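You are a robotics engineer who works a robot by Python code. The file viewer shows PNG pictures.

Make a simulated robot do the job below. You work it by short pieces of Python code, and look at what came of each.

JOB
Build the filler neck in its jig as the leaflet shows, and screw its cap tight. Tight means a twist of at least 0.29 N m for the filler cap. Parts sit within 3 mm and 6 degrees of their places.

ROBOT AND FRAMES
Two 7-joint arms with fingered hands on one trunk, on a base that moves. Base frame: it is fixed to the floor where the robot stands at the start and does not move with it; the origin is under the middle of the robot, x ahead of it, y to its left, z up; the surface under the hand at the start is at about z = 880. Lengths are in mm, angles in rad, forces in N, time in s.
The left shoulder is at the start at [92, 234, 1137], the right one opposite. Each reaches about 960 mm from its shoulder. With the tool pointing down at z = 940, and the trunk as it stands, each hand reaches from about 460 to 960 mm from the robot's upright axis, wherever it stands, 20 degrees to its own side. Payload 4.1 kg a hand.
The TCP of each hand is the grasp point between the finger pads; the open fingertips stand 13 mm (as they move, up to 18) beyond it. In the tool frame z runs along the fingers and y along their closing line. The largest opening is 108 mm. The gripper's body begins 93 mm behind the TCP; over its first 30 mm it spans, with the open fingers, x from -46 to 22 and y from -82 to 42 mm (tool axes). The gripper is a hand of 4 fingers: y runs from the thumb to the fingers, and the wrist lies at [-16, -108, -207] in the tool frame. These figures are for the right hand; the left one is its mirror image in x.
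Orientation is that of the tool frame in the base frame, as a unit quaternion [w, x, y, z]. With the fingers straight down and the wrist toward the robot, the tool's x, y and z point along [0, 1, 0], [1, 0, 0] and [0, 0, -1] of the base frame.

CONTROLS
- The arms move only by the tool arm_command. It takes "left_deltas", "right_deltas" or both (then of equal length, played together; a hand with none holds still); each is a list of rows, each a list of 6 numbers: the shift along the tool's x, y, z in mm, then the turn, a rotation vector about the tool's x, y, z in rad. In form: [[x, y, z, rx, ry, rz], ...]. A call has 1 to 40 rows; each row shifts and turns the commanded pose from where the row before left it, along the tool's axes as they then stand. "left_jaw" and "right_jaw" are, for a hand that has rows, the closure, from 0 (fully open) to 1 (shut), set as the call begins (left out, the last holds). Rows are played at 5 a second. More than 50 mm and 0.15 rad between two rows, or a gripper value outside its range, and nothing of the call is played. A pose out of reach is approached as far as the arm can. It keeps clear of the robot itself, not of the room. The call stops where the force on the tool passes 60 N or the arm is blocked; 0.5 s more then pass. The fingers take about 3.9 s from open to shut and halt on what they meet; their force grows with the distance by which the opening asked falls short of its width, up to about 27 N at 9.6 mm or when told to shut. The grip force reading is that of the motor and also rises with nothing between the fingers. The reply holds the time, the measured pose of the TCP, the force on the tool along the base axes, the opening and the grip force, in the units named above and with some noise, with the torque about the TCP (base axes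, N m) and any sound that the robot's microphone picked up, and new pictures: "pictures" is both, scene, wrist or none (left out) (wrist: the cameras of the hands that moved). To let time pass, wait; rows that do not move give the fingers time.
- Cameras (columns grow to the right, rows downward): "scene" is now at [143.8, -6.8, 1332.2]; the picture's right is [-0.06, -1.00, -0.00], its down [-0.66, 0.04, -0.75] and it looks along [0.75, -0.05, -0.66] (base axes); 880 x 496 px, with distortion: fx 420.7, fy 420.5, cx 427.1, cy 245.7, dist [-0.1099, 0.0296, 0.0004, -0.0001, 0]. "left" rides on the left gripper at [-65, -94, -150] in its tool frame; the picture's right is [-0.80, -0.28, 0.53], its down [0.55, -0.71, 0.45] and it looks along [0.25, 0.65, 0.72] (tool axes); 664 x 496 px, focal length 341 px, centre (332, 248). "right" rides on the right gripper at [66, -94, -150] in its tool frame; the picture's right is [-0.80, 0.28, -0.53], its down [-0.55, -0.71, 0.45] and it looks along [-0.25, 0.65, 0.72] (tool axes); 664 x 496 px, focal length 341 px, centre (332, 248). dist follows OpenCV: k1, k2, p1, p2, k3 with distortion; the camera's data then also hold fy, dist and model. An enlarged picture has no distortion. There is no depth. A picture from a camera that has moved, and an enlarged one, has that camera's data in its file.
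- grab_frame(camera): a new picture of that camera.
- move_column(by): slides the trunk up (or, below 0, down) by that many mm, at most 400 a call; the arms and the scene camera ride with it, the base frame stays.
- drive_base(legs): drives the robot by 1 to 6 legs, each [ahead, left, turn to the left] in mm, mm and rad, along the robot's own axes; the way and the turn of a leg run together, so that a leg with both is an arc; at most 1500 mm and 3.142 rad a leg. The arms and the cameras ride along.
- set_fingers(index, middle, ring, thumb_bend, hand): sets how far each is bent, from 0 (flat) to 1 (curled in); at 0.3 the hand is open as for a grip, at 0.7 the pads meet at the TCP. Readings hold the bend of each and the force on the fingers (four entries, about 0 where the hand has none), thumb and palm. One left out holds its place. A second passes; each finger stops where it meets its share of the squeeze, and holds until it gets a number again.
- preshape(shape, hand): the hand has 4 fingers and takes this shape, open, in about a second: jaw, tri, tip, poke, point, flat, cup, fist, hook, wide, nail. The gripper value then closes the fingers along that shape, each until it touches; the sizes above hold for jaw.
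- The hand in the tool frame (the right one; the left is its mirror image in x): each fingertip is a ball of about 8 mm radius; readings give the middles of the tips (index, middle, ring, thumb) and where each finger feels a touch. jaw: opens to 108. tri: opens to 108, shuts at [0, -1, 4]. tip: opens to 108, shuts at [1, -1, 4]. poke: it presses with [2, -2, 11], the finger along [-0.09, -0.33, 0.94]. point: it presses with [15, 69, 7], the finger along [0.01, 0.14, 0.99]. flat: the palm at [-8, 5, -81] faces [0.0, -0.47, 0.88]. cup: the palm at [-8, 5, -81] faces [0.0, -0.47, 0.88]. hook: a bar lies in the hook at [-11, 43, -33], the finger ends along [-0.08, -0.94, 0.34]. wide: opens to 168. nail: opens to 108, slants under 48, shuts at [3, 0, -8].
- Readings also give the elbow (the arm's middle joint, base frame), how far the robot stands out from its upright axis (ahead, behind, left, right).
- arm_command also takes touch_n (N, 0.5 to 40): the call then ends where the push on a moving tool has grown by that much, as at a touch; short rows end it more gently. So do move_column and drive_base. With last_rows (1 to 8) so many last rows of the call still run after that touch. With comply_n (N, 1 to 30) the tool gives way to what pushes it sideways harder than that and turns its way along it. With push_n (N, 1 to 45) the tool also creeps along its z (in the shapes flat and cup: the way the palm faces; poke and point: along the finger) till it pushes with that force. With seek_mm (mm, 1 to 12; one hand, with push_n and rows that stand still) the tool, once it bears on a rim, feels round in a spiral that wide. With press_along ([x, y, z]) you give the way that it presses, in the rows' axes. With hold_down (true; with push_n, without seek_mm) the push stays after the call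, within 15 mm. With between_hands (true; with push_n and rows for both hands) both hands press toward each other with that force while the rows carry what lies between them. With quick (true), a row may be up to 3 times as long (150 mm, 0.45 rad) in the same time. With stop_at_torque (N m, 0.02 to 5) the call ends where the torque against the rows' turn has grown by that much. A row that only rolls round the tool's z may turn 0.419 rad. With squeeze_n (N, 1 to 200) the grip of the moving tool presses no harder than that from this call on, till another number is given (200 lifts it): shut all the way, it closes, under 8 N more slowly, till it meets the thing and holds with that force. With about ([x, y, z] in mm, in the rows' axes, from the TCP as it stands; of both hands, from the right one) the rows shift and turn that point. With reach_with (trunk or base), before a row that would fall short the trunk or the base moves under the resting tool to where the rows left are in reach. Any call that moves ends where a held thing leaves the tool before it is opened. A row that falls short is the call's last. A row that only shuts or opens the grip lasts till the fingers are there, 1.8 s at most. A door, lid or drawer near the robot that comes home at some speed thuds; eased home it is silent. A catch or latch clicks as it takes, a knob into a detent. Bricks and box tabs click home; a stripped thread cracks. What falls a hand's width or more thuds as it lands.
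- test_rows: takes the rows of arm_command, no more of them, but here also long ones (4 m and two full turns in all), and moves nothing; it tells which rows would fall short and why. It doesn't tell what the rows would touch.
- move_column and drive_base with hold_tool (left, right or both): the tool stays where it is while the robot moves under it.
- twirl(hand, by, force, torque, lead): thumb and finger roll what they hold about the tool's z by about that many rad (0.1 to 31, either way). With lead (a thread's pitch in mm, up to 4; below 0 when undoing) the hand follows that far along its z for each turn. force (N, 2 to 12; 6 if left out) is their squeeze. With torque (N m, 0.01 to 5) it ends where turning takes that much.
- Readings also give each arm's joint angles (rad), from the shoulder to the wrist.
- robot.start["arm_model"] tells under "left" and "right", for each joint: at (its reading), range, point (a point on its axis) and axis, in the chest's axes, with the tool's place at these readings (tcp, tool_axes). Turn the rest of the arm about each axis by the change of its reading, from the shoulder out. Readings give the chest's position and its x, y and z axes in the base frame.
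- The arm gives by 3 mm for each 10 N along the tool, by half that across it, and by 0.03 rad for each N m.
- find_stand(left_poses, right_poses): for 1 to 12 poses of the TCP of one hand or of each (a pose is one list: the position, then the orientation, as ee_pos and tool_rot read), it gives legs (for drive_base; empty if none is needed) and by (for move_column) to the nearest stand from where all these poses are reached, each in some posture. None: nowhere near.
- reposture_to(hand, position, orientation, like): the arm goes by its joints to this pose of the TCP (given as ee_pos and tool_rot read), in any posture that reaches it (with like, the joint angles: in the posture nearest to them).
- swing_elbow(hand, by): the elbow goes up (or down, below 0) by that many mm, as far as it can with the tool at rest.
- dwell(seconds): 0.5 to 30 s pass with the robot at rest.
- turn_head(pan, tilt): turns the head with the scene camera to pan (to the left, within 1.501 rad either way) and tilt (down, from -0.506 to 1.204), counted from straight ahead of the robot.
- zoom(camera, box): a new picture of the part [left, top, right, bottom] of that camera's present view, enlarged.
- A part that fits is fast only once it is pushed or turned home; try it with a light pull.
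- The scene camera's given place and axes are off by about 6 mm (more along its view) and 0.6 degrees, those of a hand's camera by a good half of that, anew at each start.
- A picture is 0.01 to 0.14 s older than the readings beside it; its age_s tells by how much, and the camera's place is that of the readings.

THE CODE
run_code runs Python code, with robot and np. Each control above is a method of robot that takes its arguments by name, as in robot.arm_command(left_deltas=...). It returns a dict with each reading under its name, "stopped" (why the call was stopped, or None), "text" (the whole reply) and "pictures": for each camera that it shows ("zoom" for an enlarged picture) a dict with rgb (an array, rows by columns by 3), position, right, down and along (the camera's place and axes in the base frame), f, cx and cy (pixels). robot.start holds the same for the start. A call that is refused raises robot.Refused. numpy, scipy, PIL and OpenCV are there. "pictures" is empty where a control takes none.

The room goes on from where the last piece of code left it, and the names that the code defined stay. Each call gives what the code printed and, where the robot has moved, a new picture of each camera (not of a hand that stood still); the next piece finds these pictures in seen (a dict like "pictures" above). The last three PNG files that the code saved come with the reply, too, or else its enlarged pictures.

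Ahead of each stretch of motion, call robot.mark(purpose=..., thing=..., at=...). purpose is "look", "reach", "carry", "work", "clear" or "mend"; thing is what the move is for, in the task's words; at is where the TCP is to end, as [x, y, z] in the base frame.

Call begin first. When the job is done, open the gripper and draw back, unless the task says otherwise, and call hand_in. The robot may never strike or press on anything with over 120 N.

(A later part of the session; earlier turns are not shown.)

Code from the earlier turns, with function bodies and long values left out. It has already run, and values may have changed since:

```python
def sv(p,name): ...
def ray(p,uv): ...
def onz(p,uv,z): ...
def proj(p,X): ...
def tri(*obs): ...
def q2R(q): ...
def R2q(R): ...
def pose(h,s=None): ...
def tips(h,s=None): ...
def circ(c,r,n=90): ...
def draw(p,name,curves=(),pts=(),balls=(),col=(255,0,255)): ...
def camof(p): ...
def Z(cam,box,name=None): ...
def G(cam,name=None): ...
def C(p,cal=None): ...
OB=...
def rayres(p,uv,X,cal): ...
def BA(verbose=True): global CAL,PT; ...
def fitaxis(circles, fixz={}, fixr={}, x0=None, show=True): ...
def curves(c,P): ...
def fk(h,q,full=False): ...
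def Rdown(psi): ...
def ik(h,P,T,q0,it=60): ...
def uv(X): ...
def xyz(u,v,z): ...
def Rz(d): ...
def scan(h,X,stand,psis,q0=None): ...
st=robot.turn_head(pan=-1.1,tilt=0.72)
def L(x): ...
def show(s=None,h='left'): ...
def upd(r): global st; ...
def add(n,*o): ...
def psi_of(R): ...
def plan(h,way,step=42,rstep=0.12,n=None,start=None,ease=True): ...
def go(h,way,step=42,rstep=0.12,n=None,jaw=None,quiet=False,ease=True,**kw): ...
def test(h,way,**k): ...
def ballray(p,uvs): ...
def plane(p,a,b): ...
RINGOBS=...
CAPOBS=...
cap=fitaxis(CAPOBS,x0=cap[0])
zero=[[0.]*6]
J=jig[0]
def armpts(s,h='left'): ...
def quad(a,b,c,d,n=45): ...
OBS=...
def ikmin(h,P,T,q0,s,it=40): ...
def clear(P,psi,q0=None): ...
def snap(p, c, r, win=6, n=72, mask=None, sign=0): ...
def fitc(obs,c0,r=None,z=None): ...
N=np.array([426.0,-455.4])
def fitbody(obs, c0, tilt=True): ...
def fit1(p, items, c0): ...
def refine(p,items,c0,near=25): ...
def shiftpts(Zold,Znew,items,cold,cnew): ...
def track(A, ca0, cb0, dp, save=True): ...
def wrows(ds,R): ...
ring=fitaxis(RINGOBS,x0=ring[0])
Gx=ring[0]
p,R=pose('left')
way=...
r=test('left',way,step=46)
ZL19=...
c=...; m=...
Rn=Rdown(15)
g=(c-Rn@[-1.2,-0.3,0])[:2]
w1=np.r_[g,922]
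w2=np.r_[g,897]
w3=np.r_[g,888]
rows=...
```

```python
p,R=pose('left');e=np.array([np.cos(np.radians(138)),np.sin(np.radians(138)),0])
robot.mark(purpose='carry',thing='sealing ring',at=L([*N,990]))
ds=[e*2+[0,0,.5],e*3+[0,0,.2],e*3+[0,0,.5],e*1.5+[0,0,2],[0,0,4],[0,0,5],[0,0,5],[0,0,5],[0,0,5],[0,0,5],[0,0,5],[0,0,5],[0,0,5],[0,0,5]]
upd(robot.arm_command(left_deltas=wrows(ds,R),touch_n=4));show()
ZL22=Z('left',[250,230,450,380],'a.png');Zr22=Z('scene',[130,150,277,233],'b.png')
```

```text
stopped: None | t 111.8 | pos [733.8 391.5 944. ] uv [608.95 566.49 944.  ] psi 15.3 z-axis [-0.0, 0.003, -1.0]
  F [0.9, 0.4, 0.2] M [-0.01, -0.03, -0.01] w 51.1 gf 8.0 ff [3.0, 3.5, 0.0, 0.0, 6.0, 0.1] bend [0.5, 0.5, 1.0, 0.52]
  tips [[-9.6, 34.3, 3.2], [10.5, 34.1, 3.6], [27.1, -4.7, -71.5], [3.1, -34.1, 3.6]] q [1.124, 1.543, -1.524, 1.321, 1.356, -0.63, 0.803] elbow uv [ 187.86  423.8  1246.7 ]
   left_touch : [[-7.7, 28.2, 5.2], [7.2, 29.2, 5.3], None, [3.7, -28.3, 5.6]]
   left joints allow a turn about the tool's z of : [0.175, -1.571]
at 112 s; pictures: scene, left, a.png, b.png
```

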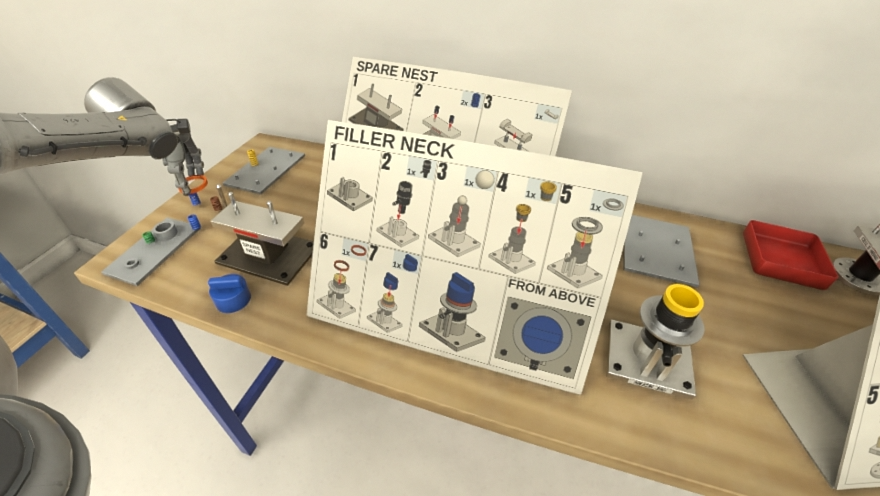

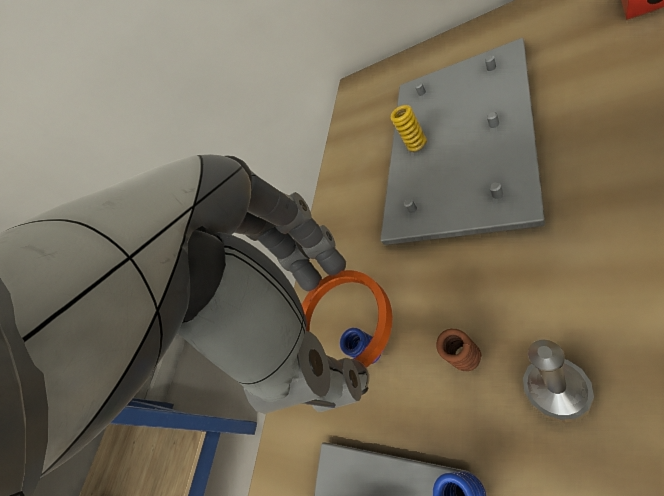

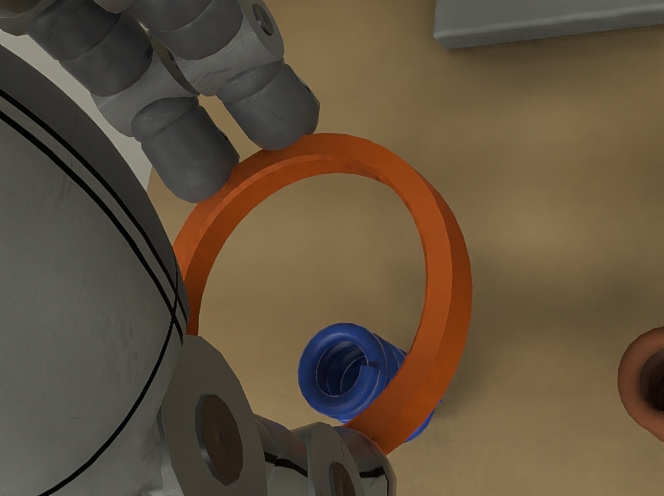

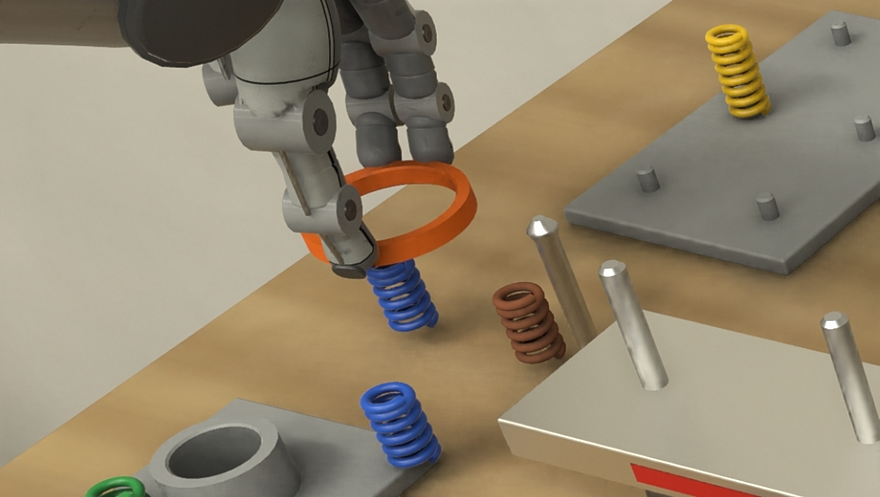

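```python
p,R=pose('left');N=np.array([425.2,-455.6])
way=[(p+[0,0,70],15),(xyz(618,525,1120),12),(xyz(630,290,1220),0),(xyz(620,0,1234),-8),(xyz(565,-255,1226),-2),([*N,1160],6),([*N,1044],6)]
r=test('left',way,step=42)
if r['text'].startswith('every'):
    go('left',way,step=42,quiet=True);print(st['stopped']);upd(robot.dwell(seconds=0.5));show()
    ZL23=Z('left',[260,240,460,390],'a.png');Zj23=Z('scene',[590,250,770,352],'b.png');ZR23=Z('right',[40,345,200,465],'c.png')
```

```text
32 rows: every row is in reach
left fingertips at the last pose, as now bent (base frame): [[455.0, -461.0, 1044.0], [453.0, -442.0, 1044.0], [412.0, -428.0, 1119.0], [386.0, -455.0, 1045.0]]
None
stopped: None | t 120.0 | pos [ 421.3 -453.6 1047.7] uv [ 523.48 -330.48 1047.7 ] psi 5.7 z-axis [0.006, -0.005, -1.0]
  F [-0.2, 0.1, -0.3] M [0.01, -0.01, -0.03] w 50.6 gf 7.7 ff [3.2, 3.8, 0.0, 0.1, 6.1, 0.1] bend [0.51, 0.51, 1.0, 0.51]
  tips [[-9.6, 34.3, 3.2], [10.5, 34.1, 3.6], [27.1, -4.7, -71.5], [3.1, -34.1, 3.6]] q [1.888, 0.278, -1.524, 1.799, 1.288, -1.649, 2.267] elbow uv [ 411.7  -12.3 1321.6]
   left_mean force : [-0.15, -0.01, 0.12]
   left_touch : [[-7.5, 28.1, 5.5], [7.2, 28.3, 5.2], None, [3.2, -27.5, 6.3]]
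   right_mean force : [0.09, 0.02, -0.06]
at 120 s; pictures: scene, left, a.png, b.png, c.png
```

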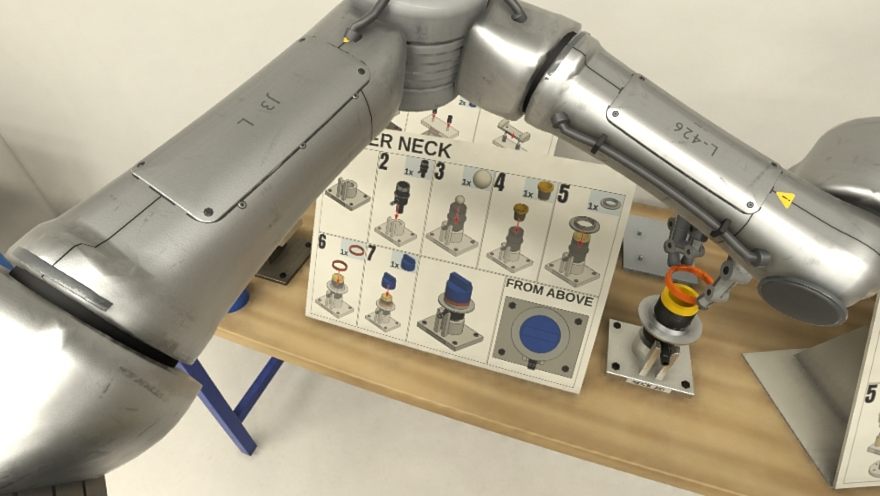

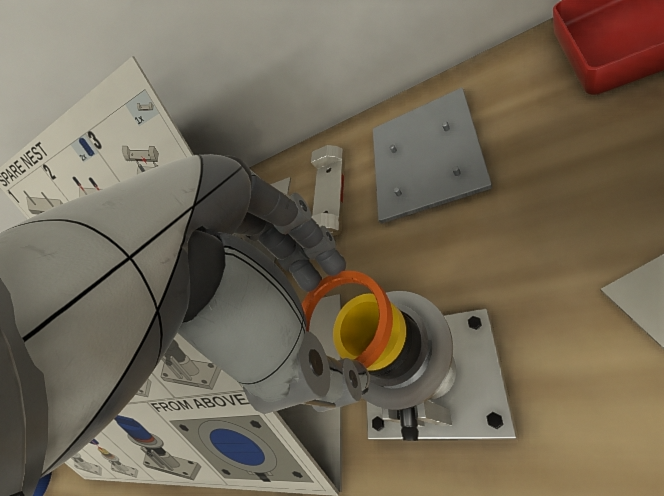

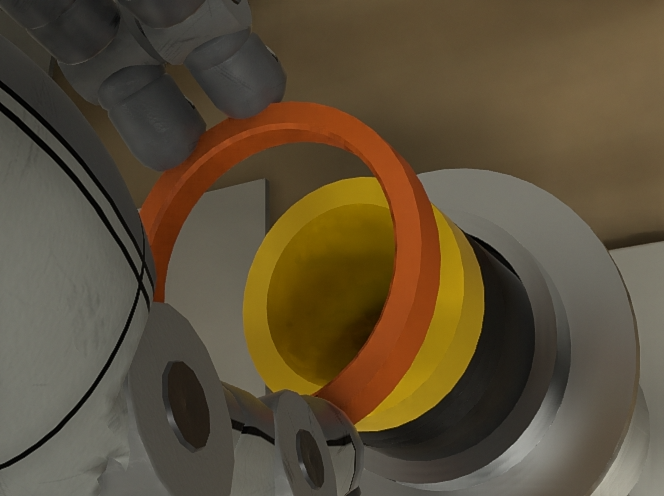

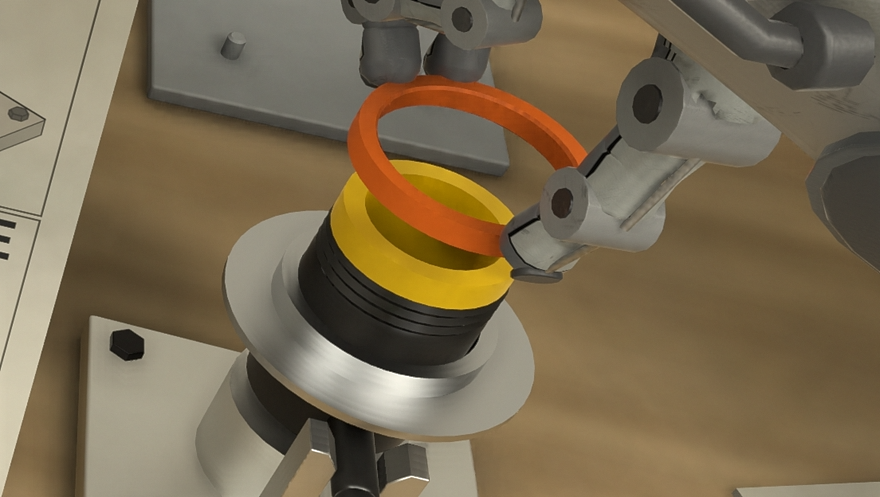

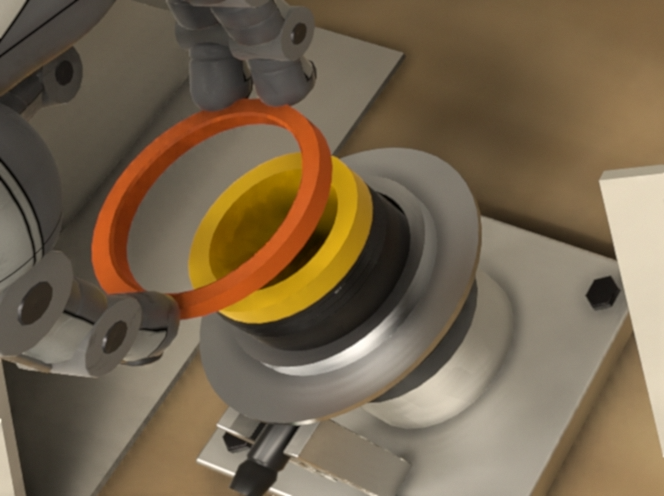

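```python
p23,R=pose('left')
A={'L':(ZL23,[([(142,205),(160,175),(215,126),(300,101),(345,112),(385,142)],29.55,0),([(439,240),(437,295),(418,355),(385,402)],29.55,-7)],[([(243,310),(255,255),(295,205),(360,177),(255,370)],23.55,0),([(266,310),(285,250),(320,216),(360,203),(285,372)],17.9,0)]),
   'S':(Zj23,[([(420,77),(500,92),(545,117),(580,147)],29.55,0),([(348,145),(362,182),(400,218),(450,245),(490,255)],29.55,-7)],[([(410,160),(460,175),(500,202)],23.55,0),([(331,225),(345,257),(385,290),(430,306),(470,309),(500,298)],23.55,-9.3)]),
   'R':(ZR23,[([(92,250),(102,203),(135,157),(185,119),(255,99)],29.55,0),([(332,175),(318,228),(280,277),(230,308),(190,318)],29.55,-7)],[([(188,260),(202,215),(240,174),(290,154),(195,285)],23.55,0),([(372,215),(360,258),(325,298),(275,321),(240,322)],23.55,-9.3)])}
zr=p23[2]-5.8
def combine(ca,cb,cams):
    # solve common xy move and height error of the held part
    M=[];y=[]
    for a,b,o in zip(ca,cb,cams):
        v=a-o;s=v[:2]/v[2];M+=[[1,0,s[0]],[0,1,s[1]]];y+=list((b-a)[:2])
    x,res,*_=np.linalg.lstsq(np.array(M),np.array(y),rcond=None);print('move',x[:2],'dz',round(x[2],2),'res',np.array(M)@x-y);return x
CA=[];CB=[];CO=[]
for k,(Zp,a,b) in A.items():
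    ca,ma=refine(Zp,a,[422,-454,zr]);cb,mb=refine(Zp,b,[425,-455,1010.3]);CA.append(ca);CB.append(cb);CO.append(C(Zp)['position'])
    print(k,ca,cb,'move',(cb-ca)[:2],round(ma,2),round(mb,2))
x=combine(CA,CB,CO)
for k,(Zp,a,b) in A.items(): fitbody([(Zp,us,r,h) for us,r,h in a],CA[0])
```

```text
L [ 421.46 -455.31 1041.9 ] [ 425.18 -456.69 1010.3 ] move [ 3.71 -1.39] 0.14 0.04
S [ 420.65 -452.   1041.9 ] [ 425.38 -455.13 1010.3 ] move [ 4.73 -3.13] 0.11 0.22
R [ 423.12 -454.82 1041.9 ] [ 426.11 -456.34 1010.3 ] move [ 2.99 -1.52] 0.29 0.1
move [ 2.95 -2.19] dz -1.35 res [-0.01 -0.17 -0.42 -0.15  0.43  0.32]
body [ 419.56 -455.99 1044.82] tilt deg [-0.77  0.62] n 10 mad 0.05
body [ 423.98 -454.24 1039.03] tilt deg [-1.67  0.2 ] n 9 mad 0.13
body [ 425.72 -448.9  1032.52] tilt deg [-3.12 -5.49] n 10 mad 0.18
at 120 s; pictures: none, as the robot has not moved
```

```python
go('left',[(p23+[3.0,-2.7,-19],R)],n=4,quiet=True);upd(robot.dwell(seconds=0.5));show()
ZL24=Z('left',[260,240,460,390],'a.png');Zj24=Z('scene',[590,250,770,352],'b.png');ZR24=Z('right',[40,345,200,465],'c.png')
```

```text
stopped: None | t 121.8 | pos [ 424.7 -457.1 1030. ] uv [ 527.66 -332.99 1030.  ] psi 5.5 z-axis [0.006, -0.005, -1.0]
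  F [0.4, 0.2, 0.0] M [0.02, -0.01, 0.02] w 50.6 gf 7.7 ff [2.8, 3.7, 0.1, 0.1, 5.7, 0.1] bend [0.51, 0.51, 1.0, 0.51]
  tips [[-9.6, 34.3, 3.2], [10.5, 34.1, 3.6], [27.1, -4.7, -71.5], [3.1, -34.1, 3.6]] q [1.864, 0.257, -1.546, 1.784, 1.258, -1.634, 2.274] elbow uv [ 414.19  -13.09 1312.6 ]
   left_mean force : [0.21, -0.23, -0.18]
   left_touch : [[-8.4, 28.1, 5.1], [6.5, 29.0, 5.2], None, [2.7, -28.0, 5.8]]
   right_mean force : [0.28, -0.19, -0.04]
at 122 s; pictures: scene, left, a.png, b.png, c.png
```

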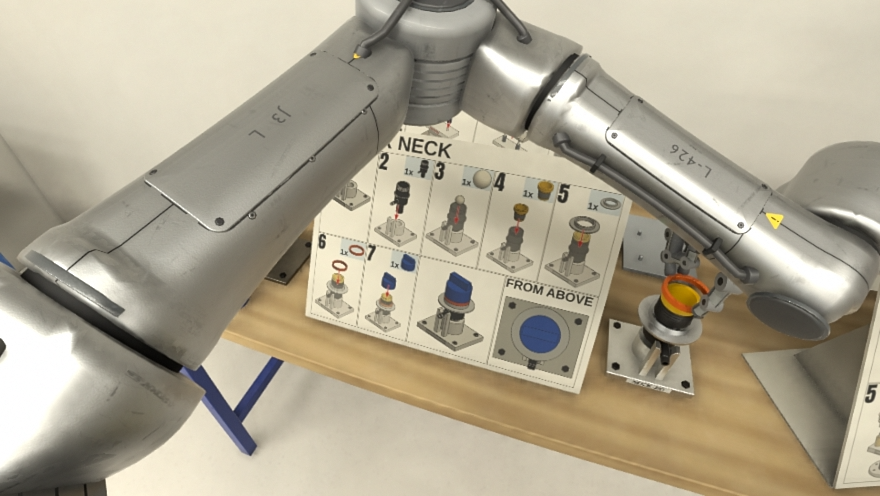

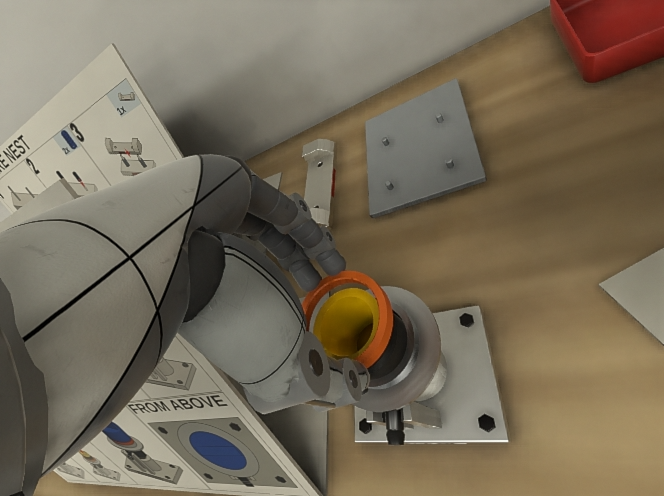

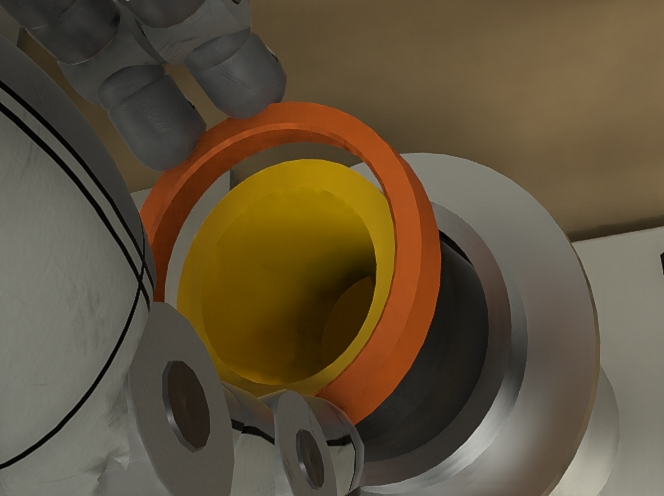

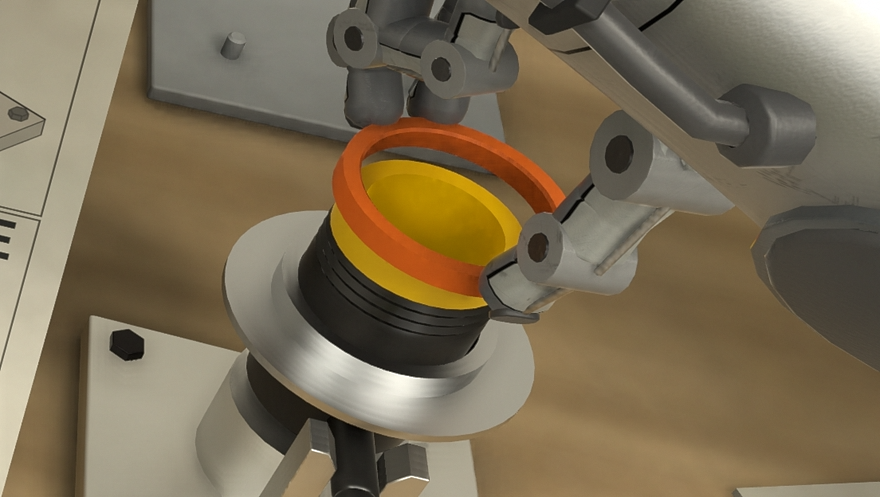

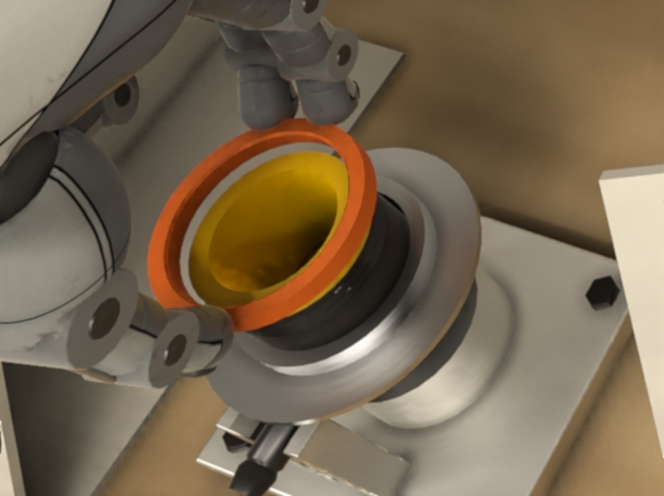

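```python
A={'L':(ZL24,[([(142,205),(160,175),(215,126),(300,101),(345,112),(385,142)],29.55,0),([(440,240),(438,295),(419,355),(386,402)],29.55,-7)],[([(177,298),(190,243),(235,187),(305,159),(355,171),(383,200)],23.55,0)]),
   'S':(Zj24,[([(400,118),(480,133),(525,158),(560,190)],29.55,0),([(332,185),(345,221),(382,256),(430,283),(470,295)],29.55,-7)],[([(410,160),(460,175),(500,202)],23.55,0),([(331,225),(345,257),(385,290),(430,306),(470,309)],23.55,-9.3)]),
   'R':(ZR24,[([(147,265),(157,220),(190,174),(238,137),(300,119)],29.55,0),([(377,195),(363,245),(325,292),(280,321),(245,331)],29.55,-7)],[([(188,260),(202,215),(240,174),(290,154),(195,285),(320,153)],23.55,0)])}
zr=1022.5
CA=[];CB=[];CO=[]
for k,(Zp,a,b) in A.items():
    ca,ma=refine(Zp,a,[425,-455,zr]);cb,mb=refine(Zp,b,[425,-455,1010.3]);CA.append(ca);CB.append(cb);CO.append(C(Zp)['position'])
    print(k,ca,cb,'move',(cb-ca)[:2],round(ma,2),round(mb,2))
x=combine(CA,CB,CO)
```

```text
L [ 422.96 -458.07 1022.5 ] [ 424.07 -456.03 1010.3 ] move [1.11 2.04] 0.15 0.08
S [ 423.55 -455.97 1022.5 ] [ 425.31 -455.06 1010.3 ] move [1.76 0.91] 0.18 0.23
R [ 425.46 -458.13 1022.5 ] [ 426.07 -456.29 1010.3 ] move [0.61 1.84] 0.27 0.08
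move [0.62 1.48] dz -0.87 res [-0.   -0.15 -0.3  -0.11  0.3   0.25]
at 122 s; pictures: none, as the robot has not moved
```

```python
p,R=pose('left')
ds=[[0.6,1.3,-1.0],[0,0,-2],[0,0,-2],[0,0,-2],[0,-.05,-3]]+[[0,-.08,-4.5]]*5+[[0,0,-1.8]]*5
upd(robot.arm_command(left_deltas=wrows(ds,R),touch_n=2.5));show()
Zj25=Z('scene',[590,270,770,372],'a.png');ZR25=Z('right',[50,355,210,475],'b.png')
```

```text
stopped: stopped in row 15 (left hand): the force on the tool changed by as much as was asked; the commanded pose now lies on the row's line, as far along as the tool got | t 125.2 | pos [ 423.5 -457.1  990.8] uv [ 526.51 -333.29  990.8 ] psi 5.5 z-axis [0.005, -0.007, -1.0]
  F [-0.3, 0.5, 2.4] M [-0.04, 0.05, 0.01] w 51.7 gf 7.8 ff [3.4, 3.9, 0.0, 0.0, 7.5, 0.0] bend [0.51, 0.51, 1.0, 0.51]
  tips [[-9.6, 34.3, 3.2], [10.5, 34.1, 3.6], [27.1, -4.7, -71.5], [3.1, -34.1, 3.6]] q [1.819, 0.232, -1.6, 1.782, 1.206, -1.602, 2.309] elbow uv [ 418.77  -16.32 1292.  ]
   left_touch : [[-8.3, 28.3, 4.9], [7.1, 29.0, 5.2], None, [2.6, -27.1, 5.1]]
   left joints allow a turn about the tool's z of : [1.571, -1.047]
   stopped in row 15 (left hand) : the force on the tool changed by as much as was asked; the commanded pose now lies on the row's line, as far along as the tool got
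at 125 s; pictures: scene, left, a.png, b.png
```

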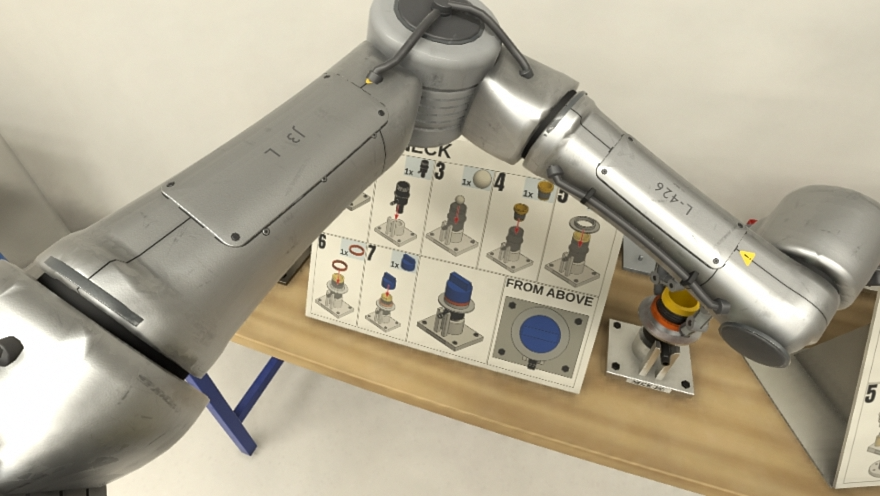

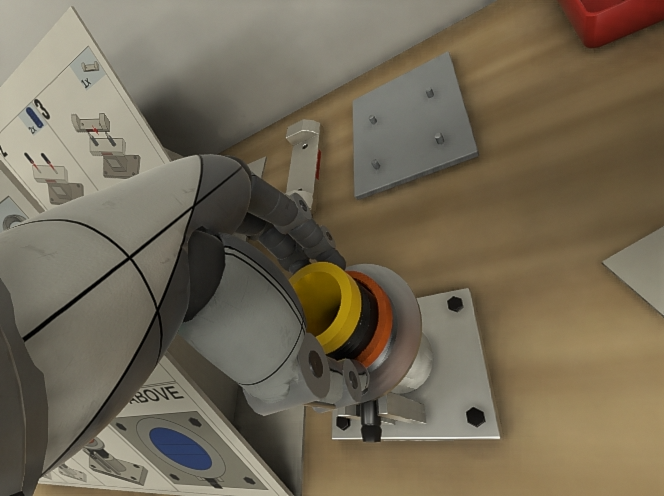

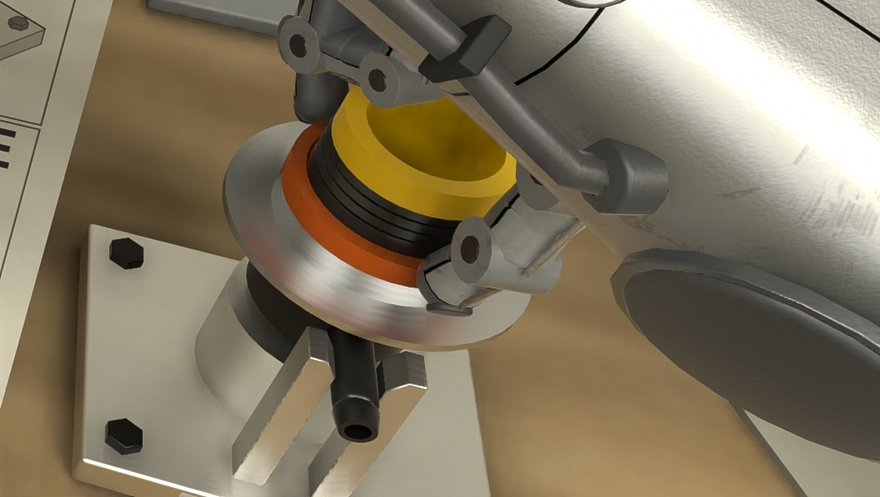

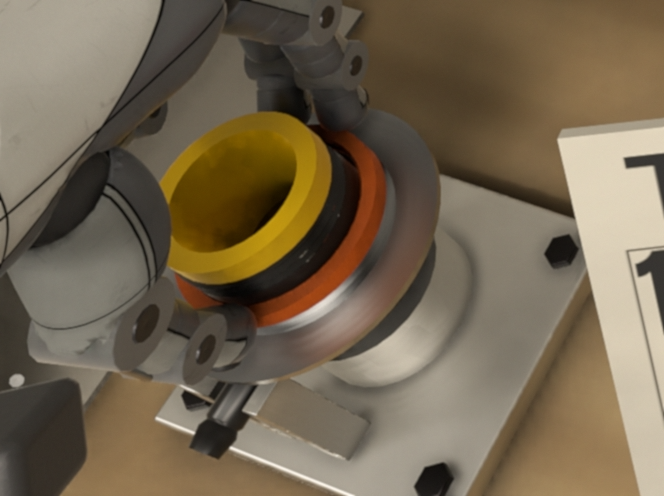

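```python
cap=fitaxis(CAPOBS,x0=cap[0]);Cx=cap[0]
OBS['neck']=np.concatenate([circ([*J,z],24,24) for z in range(930,970,10)])
q=None
for psi in (30,20,0,-30,-60,-75,-90,-100,-110): q=clear([*N,1005],psi,q)
p,R=pose('left')
robot.mark(purpose='clear',thing='sealing ring',at=L(p+[0,0,60]))
upd(robot.arm_command(left_deltas=zero*3,left_jaw=0.36));show()
robot.mark(purpose='reach',thing='filler cap',at=L([*Cx,902]))
p,R=pose('left')
way=[(p+[0,0,70],R),([*N,1160],2),(xyz(565,-250,1222),-5),(xyz(605,0,1230),-15),(xyz(540,250,1215),-32),(xyz(430,325,1130),-46),([*Cx,1040],-50),([*Cx,968],-50)]
r=test('left',way,step=46)
if r['text'].startswith('every') and st['left_gripper_width']>60:
    go('left',way,step=46,quiet=True);print(st['stopped']);upd(robot.dwell(seconds=0.5));show()
    ZL26=Z('left',[280,260,480,410],None);draw(C(ZL26),'a.png',curves(*cap))
    Zc26=Z('scene',[120,200,370,345],None);draw(C(Zc26),'b.png',curves(*cap))
    Zj26=Z('scene',[585,270,765,372],'c.png');ZR26=Z('right',[60,360,210,472],None)
    clear([*Cx,902],-50)
```

```text
axis [481.6  203.56] {'b': (878.8, 58.8), 't': (910.0, 58.1)} rms 0.39
30 [ 1.83  0.13 -1.53  1.57  1.41 -1.81  2.55] elbow [ 409.  -61. 1283.] [('cam', 'leaf3', 28), ('palm', 'leaf1', 41), ('thtip', 'neck', 34), ('fing', 'leaf1', 41), ('fing', 'neck', 42)]
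20 [ 1.83  0.17 -1.55  1.66  1.33 -1.73  2.44] elbow [ 413.  -45. 1288.] [('cam', 'leaf3', 46), ('palm', 'leaf1', 41), ('thtip', 'neck', 34), ('fing', 'leaf1', 49), ('fing', 'neck', 43)]
0 [ 1.83  0.26 -1.59  1.8   1.19 -1.56  2.21] elbow [ 420.  -11. 1298.] [('palm', 'leaf1', 42), ('thtip', 'neck', 34), ('fing', 'neck', 43)]
-30 [ 1.8   0.4  -1.65  1.92  1.01 -1.23  1.81] elbow [ 424.   43. 1305.] [('palm', 'leaf1', 48), ('thtip', 'neck', 34), ('fing', 'neck', 43)]
-60 [ 1.81  0.51 -1.71  1.92  1.02 -0.81  1.33] elbow [ 421.   81. 1317.] [('palm', 'leaf1', 42), ('thumb', 'leaf1', 38), ('thtip', 'leaf1', 44), ('thtip', 'neck', 34), ('fing', 'neck', 43)]
-75 [ 1.87  0.52 -1.78  1.88  1.17 -0.57  1.01] elbow [ 415.   82. 1338.] [('wrist', 'leaf1', 43), ('palm', 'leaf1', 34), ('thumb', 'leaf1', 28), ('thtip', 'leaf1', 34), ('thtip', 'neck', 34), ('fing', 'neck', 43)]
-90 [ 2.    0.49 -1.9   1.82  1.63 -0.32  0.45] elbow [ 401.   56. 1378.] [('wrist', 'leaf1', 24), ('palm', 'leaf1', 22), ('thumb', 'leaf1', 21), ('thtip', 'leaf1', 26), ('thtip', 'neck', 34), ('fing', 'neck', 43)]
-100 [ 1.81  0.52 -1.64  1.75  1.79 -0.56  0.04] elbow [ 420.   83. 1320.] [('wrist', 'leaf1', 12), ('palm', 'leaf1', 13), ('thumb', 'leaf1', 20), ('thtip', 'leaf1', 25), ('thtip', 'neck', 34), ('fing', 'neck', 43)]
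-110 [ 1.7   0.5  -1.47  1.66  1.89 -0.75 -0.26] elbow [ 429.   88. 1279.] [('wrist', 'leaf1', 2), ('palm', 'leaf1', 6), ('thumb', 'leaf1', 22), ('thtip', 'leaf1', 28), ('thtip', 'neck', 34), ('fing', 'neck', 43)]
stopped: None | t 127.0 | pos [ 425.1 -456.8  989.7] uv [ 527.97 -332.59  989.7 ] psi 5.5 z-axis [0.006, -0.005, -1.0]
  F [0.2, 0.0, 0.2] M [0.02, 0.0, 0.01] w 69.5 gf 0.1 ff [0.0, 0.1, 0.0, 0.0, 0.1, 0.1] bend [0.44, 0.45, 0.95, 0.44]
  tips [[-9.7, 42.8, 3.8], [10.6, 42.0, 4.3], [26.7, -6.7, -60.3], [4.9, -43.4, 3.2]] q [1.819, 0.232, -1.602, 1.782, 1.204, -1.602, 2.311] elbow uv [ 418.77  -16.32 1292.  ]
   left_mean force : [0.22, -0.11, 0.6]
   right_mean force : [-0.02, -0.05, -0.13]
   left joints allow a turn about the tool's z of : [1.571, -1.047]
29 rows: every row is in reach
left fingertips at the last pose, as now bent (base frame): [[498.0, 166.0, 966.0], [512.0, 178.0, 965.0], [494.0, 226.0, 1030.0], [454.0, 240.0, 967.0]]
None
stopped: None | t 134.3 | pos [478.2 203.9 968.7] uv [409.97 319.65 968.7 ] psi -49.7 z-axis [-0.006, -0.002, -1.0]
  F [0.3, -0.3, -0.2] M [0.02, -0.02, 0.03] w 69.5 gf 0.0 ff [0.1, 0.0, 0.1, 0.0, 0.0, 0.1] bend [0.44, 0.45, 0.95, 0.44]
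  tips [[-9.7, 42.8, 3.8], [10.6, 42.0, 4.3], [26.7, -6.7, -60.3], [4.9, -43.4, 3.2]] q [1.251, 2.028, -1.607, 2.232, 1.908, -0.496, -0.349] elbow uv [  26.46  430.46 1329.4 ]
   left_mean force : [0.08, -0.26, -0.36]
   right_mean force : [-0.1, 0.04, -0.05]
-50 [ 1.15  1.91 -1.7   2.19  1.75 -0.32 -0.29] elbow [  59.  438. 1310.] [('palm', 'nest', 35), ('fing', 'nest', 19)]
at 134 s; pictures: scene, left, a.png, b.png, c.png
```

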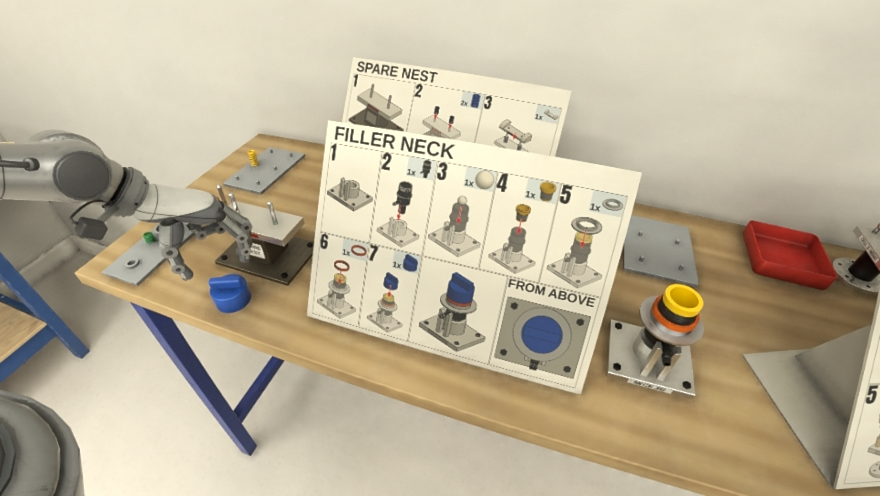

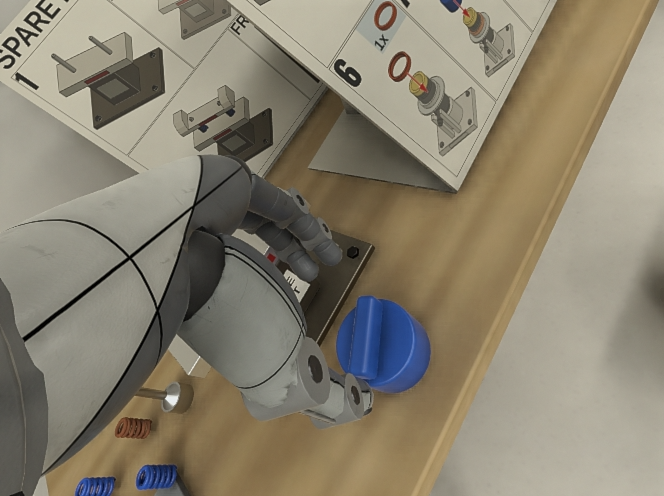

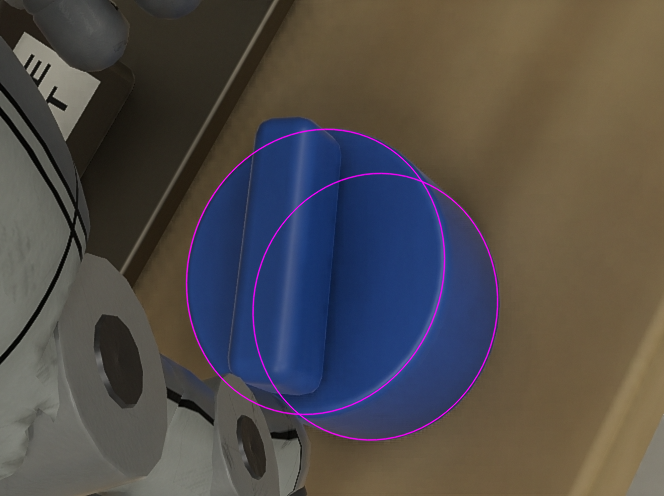

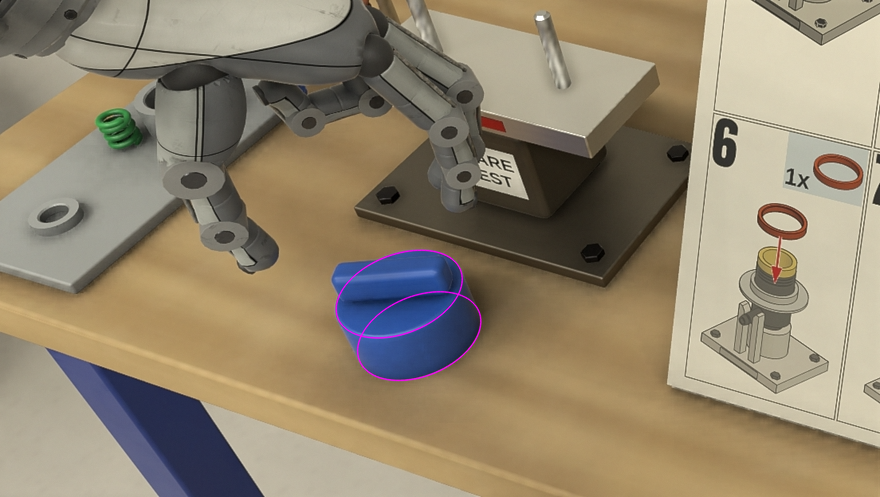

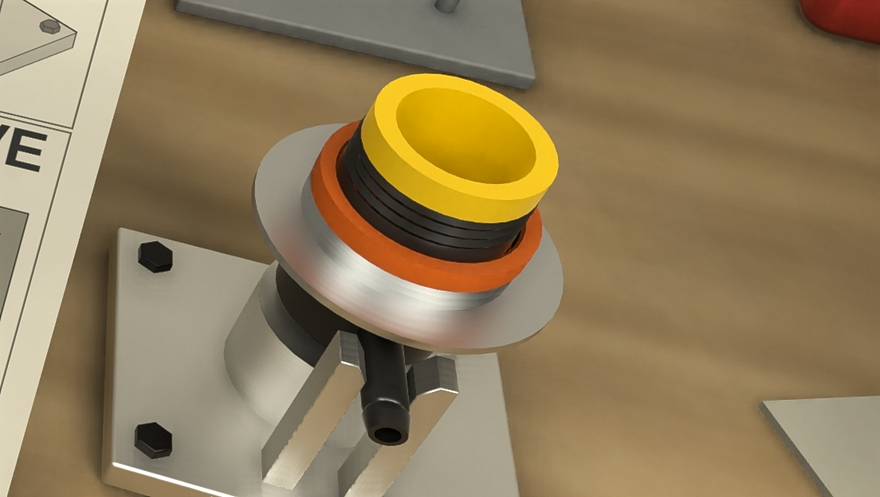

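```python
g=np.r_[Cx,902.5]+Rdown(-50)@[0.5,0,0]
way=[(np.r_[g[:2],945],-50),(g,-50)]
r=test('left',way,step=16)
if r['text'].startswith('every'):
    go('left',way,step=16,touch_n=6)
    p,R=pose('left')
    if st['stopped'] is None and np.linalg.norm(p-g)<3.5:
        upd(robot.arm_command(left_deltas=zero*3,left_jaw=1.0,squeeze_n=14));show()
    ZL27=Z('left',[250,230,450,380],'a.png');Zc27=Z('scene',[140,235,320,337],None);draw(C(Zc27),'b.png',curves(*cap))
```

```text
7 rows: every row is in reach
left fingertips at the last pose, as now bent (base frame): [[502.0, 166.0, 899.0], [516.0, 178.0, 899.0], [498.0, 226.0, 963.0], [458.0, 240.0, 900.0]]
stopped: None | t 137.4 | pos [481.9 202.3 904.1] uv [413.96 319.05 904.1 ] psi -50.1 z-axis [0.003, -0.001, -1.0]
  F [-0.3, -0.1, -0.7] M [0.01, -0.01, 0.01] w 69.5 gf 0.0 ff [0.0, 0.0, 0.0, 0.0, 0.0, 0.0] bend [0.44, 0.45, 0.95, 0.44]
  tips [[-9.7, 42.8, 3.8], [10.6, 42.0, 4.3], [26.7, -6.7, -60.3], [4.9, -43.4, 3.2]] q [1.138, 1.929, -1.677, 2.199, 1.773, -0.325, -0.316] elbow uv [  58.25  437.75 1310.8 ]
   left joints allow a turn about the tool's z of : [0.0, 0.0]
stopped: None | t 139.5 | pos [482.  202.4 904.2] uv [414.03 319.17 904.2 ] psi -50.1 z-axis [0.004, -0.001, -1.0]
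  F [0.0, 0.0, 0.6] M [0.02, 0.01, -0.01] w 49.4 gf 14.4 ff [7.3, 6.3, 0.0, 0.1, 13.5, 0.1] bend [0.52, 0.52, 1.0, 0.53]
  tips [[-10.1, 32.1, 4.5], [8.7, 31.9, 4.3], [26.4, -6.9, -69.5], [2.4, -34.4, 3.0]] q [1.138, 1.929, -1.677, 2.199, 1.772, -0.325, -0.314] elbow uv [  58.25  437.75 1310.8 ]
   left_mean force : [-0.18, 0.07, 0.0]
   left_touch : [[-9.4, 26.7, 4.5], [8.2, 26.9, 3.3], None, [1.4, -28.6, 2.9]]
   right_mean force : [0.01, -0.15, 0.11]
   left joints allow a turn about the tool's z of : [0.0, 0.0]
at 140 s; pictures: scene, left, a.png, b.png
```

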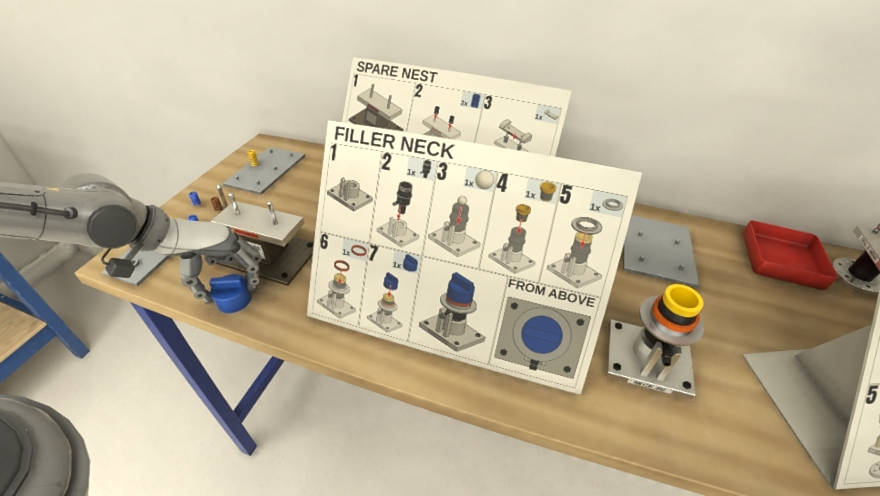

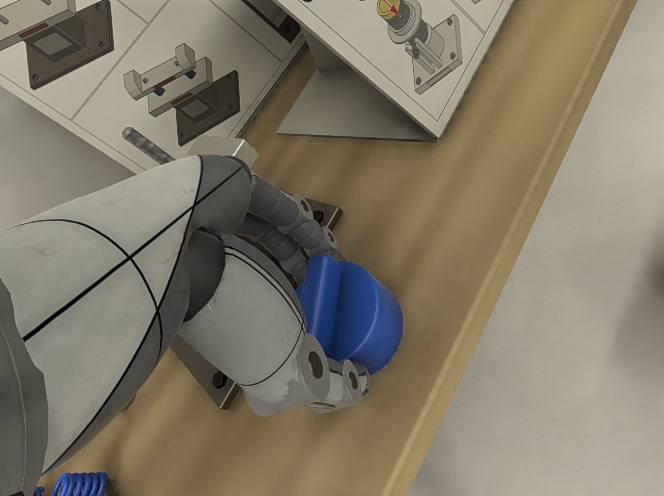

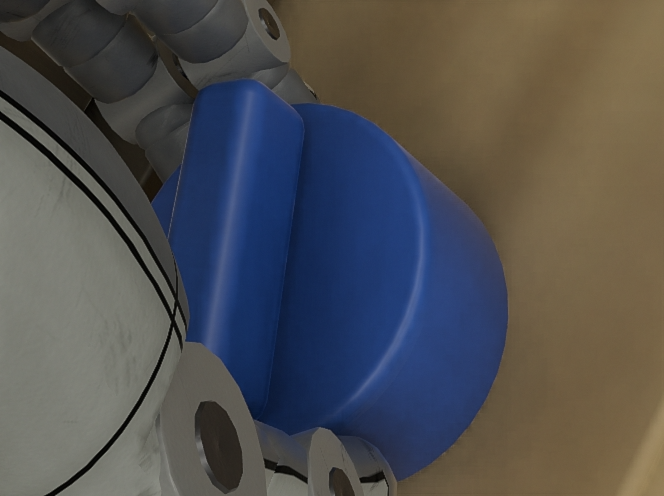

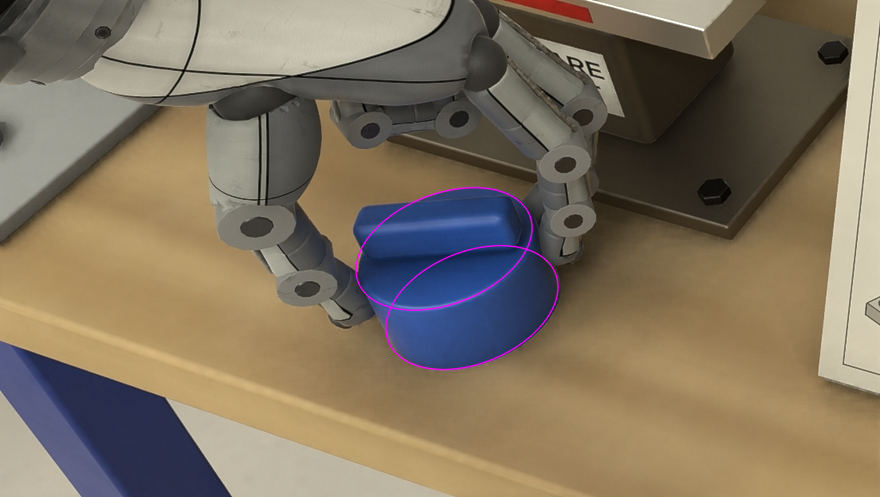

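```python
p,R=pose('left');N=np.array([425.3,-455.6])
robot.mark(purpose='carry',thing='filler cap',at=L([*N,1015]))
way=[(p+[0,0,60],-50),(p+[0,0,140],-49),(xyz(435,320,1150),-44),(xyz(540,245,1235),-32),(xyz(605,0,1246),-14),(xyz(565,-255,1236),8),([*N,1170],24),([*N,1060],25)]
r=test('left',way,step=44)
if r['text'].startswith('every'):
    go('left',way,step=44,quiet=True);print(st['stopped']);upd(robot.dwell(seconds=0.5));show()
    ZL28=Z('left',[280,240,500,405],'a.png');Zj28=Z('scene',[590,245,780,353],'b.png');ZR28=Z('right',[40,345,200,465],'c.png')
```

```text
30 rows: every row is in reach
left fingertips at the last pose, as now bent (base frame): [[459.0, -450.0, 1053.0], [451.0, -433.0, 1053.0], [409.0, -433.0, 1127.0], [394.0, -467.0, 1054.0]]
None
stopped: None | t 146.5 | pos [ 423.3 -457.3 1057. ] uv [ 526.36 -333.54 1057.  ] psi 24.9 z-axis [-0.002, 0.001, -1.0]
  F [0.7, 0.3, -0.4] M [0.01, -0.03, 0.04] w 49.3 gf 14.3 ff [7.0, 6.1, 0.0, 0.0, 13.0, 0.1] bend [0.52, 0.52, 1.0, 0.53]
  tips [[-10.1, 32.1, 4.5], [8.7, 31.9, 4.3], [27.2, -5.3, -70.7], [3.0, -35.3, 3.5]] q [2.035, 0.188, -1.611, 1.627, 1.566, -1.665, 2.475] elbow uv [ 384.21  -60.76 1363.1 ]
   left_mean force : [0.4, 0.07, -0.17]
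   left_touch : [[-8.9, 26.3, 4.0], [8.3, 26.5, 3.9], None, [1.9, -28.5, 3.2]]
   right_mean force : [-0.12, 0.07, -0.19]
at 147 s; pictures: scene, left, a.png, b.png, c.png
```

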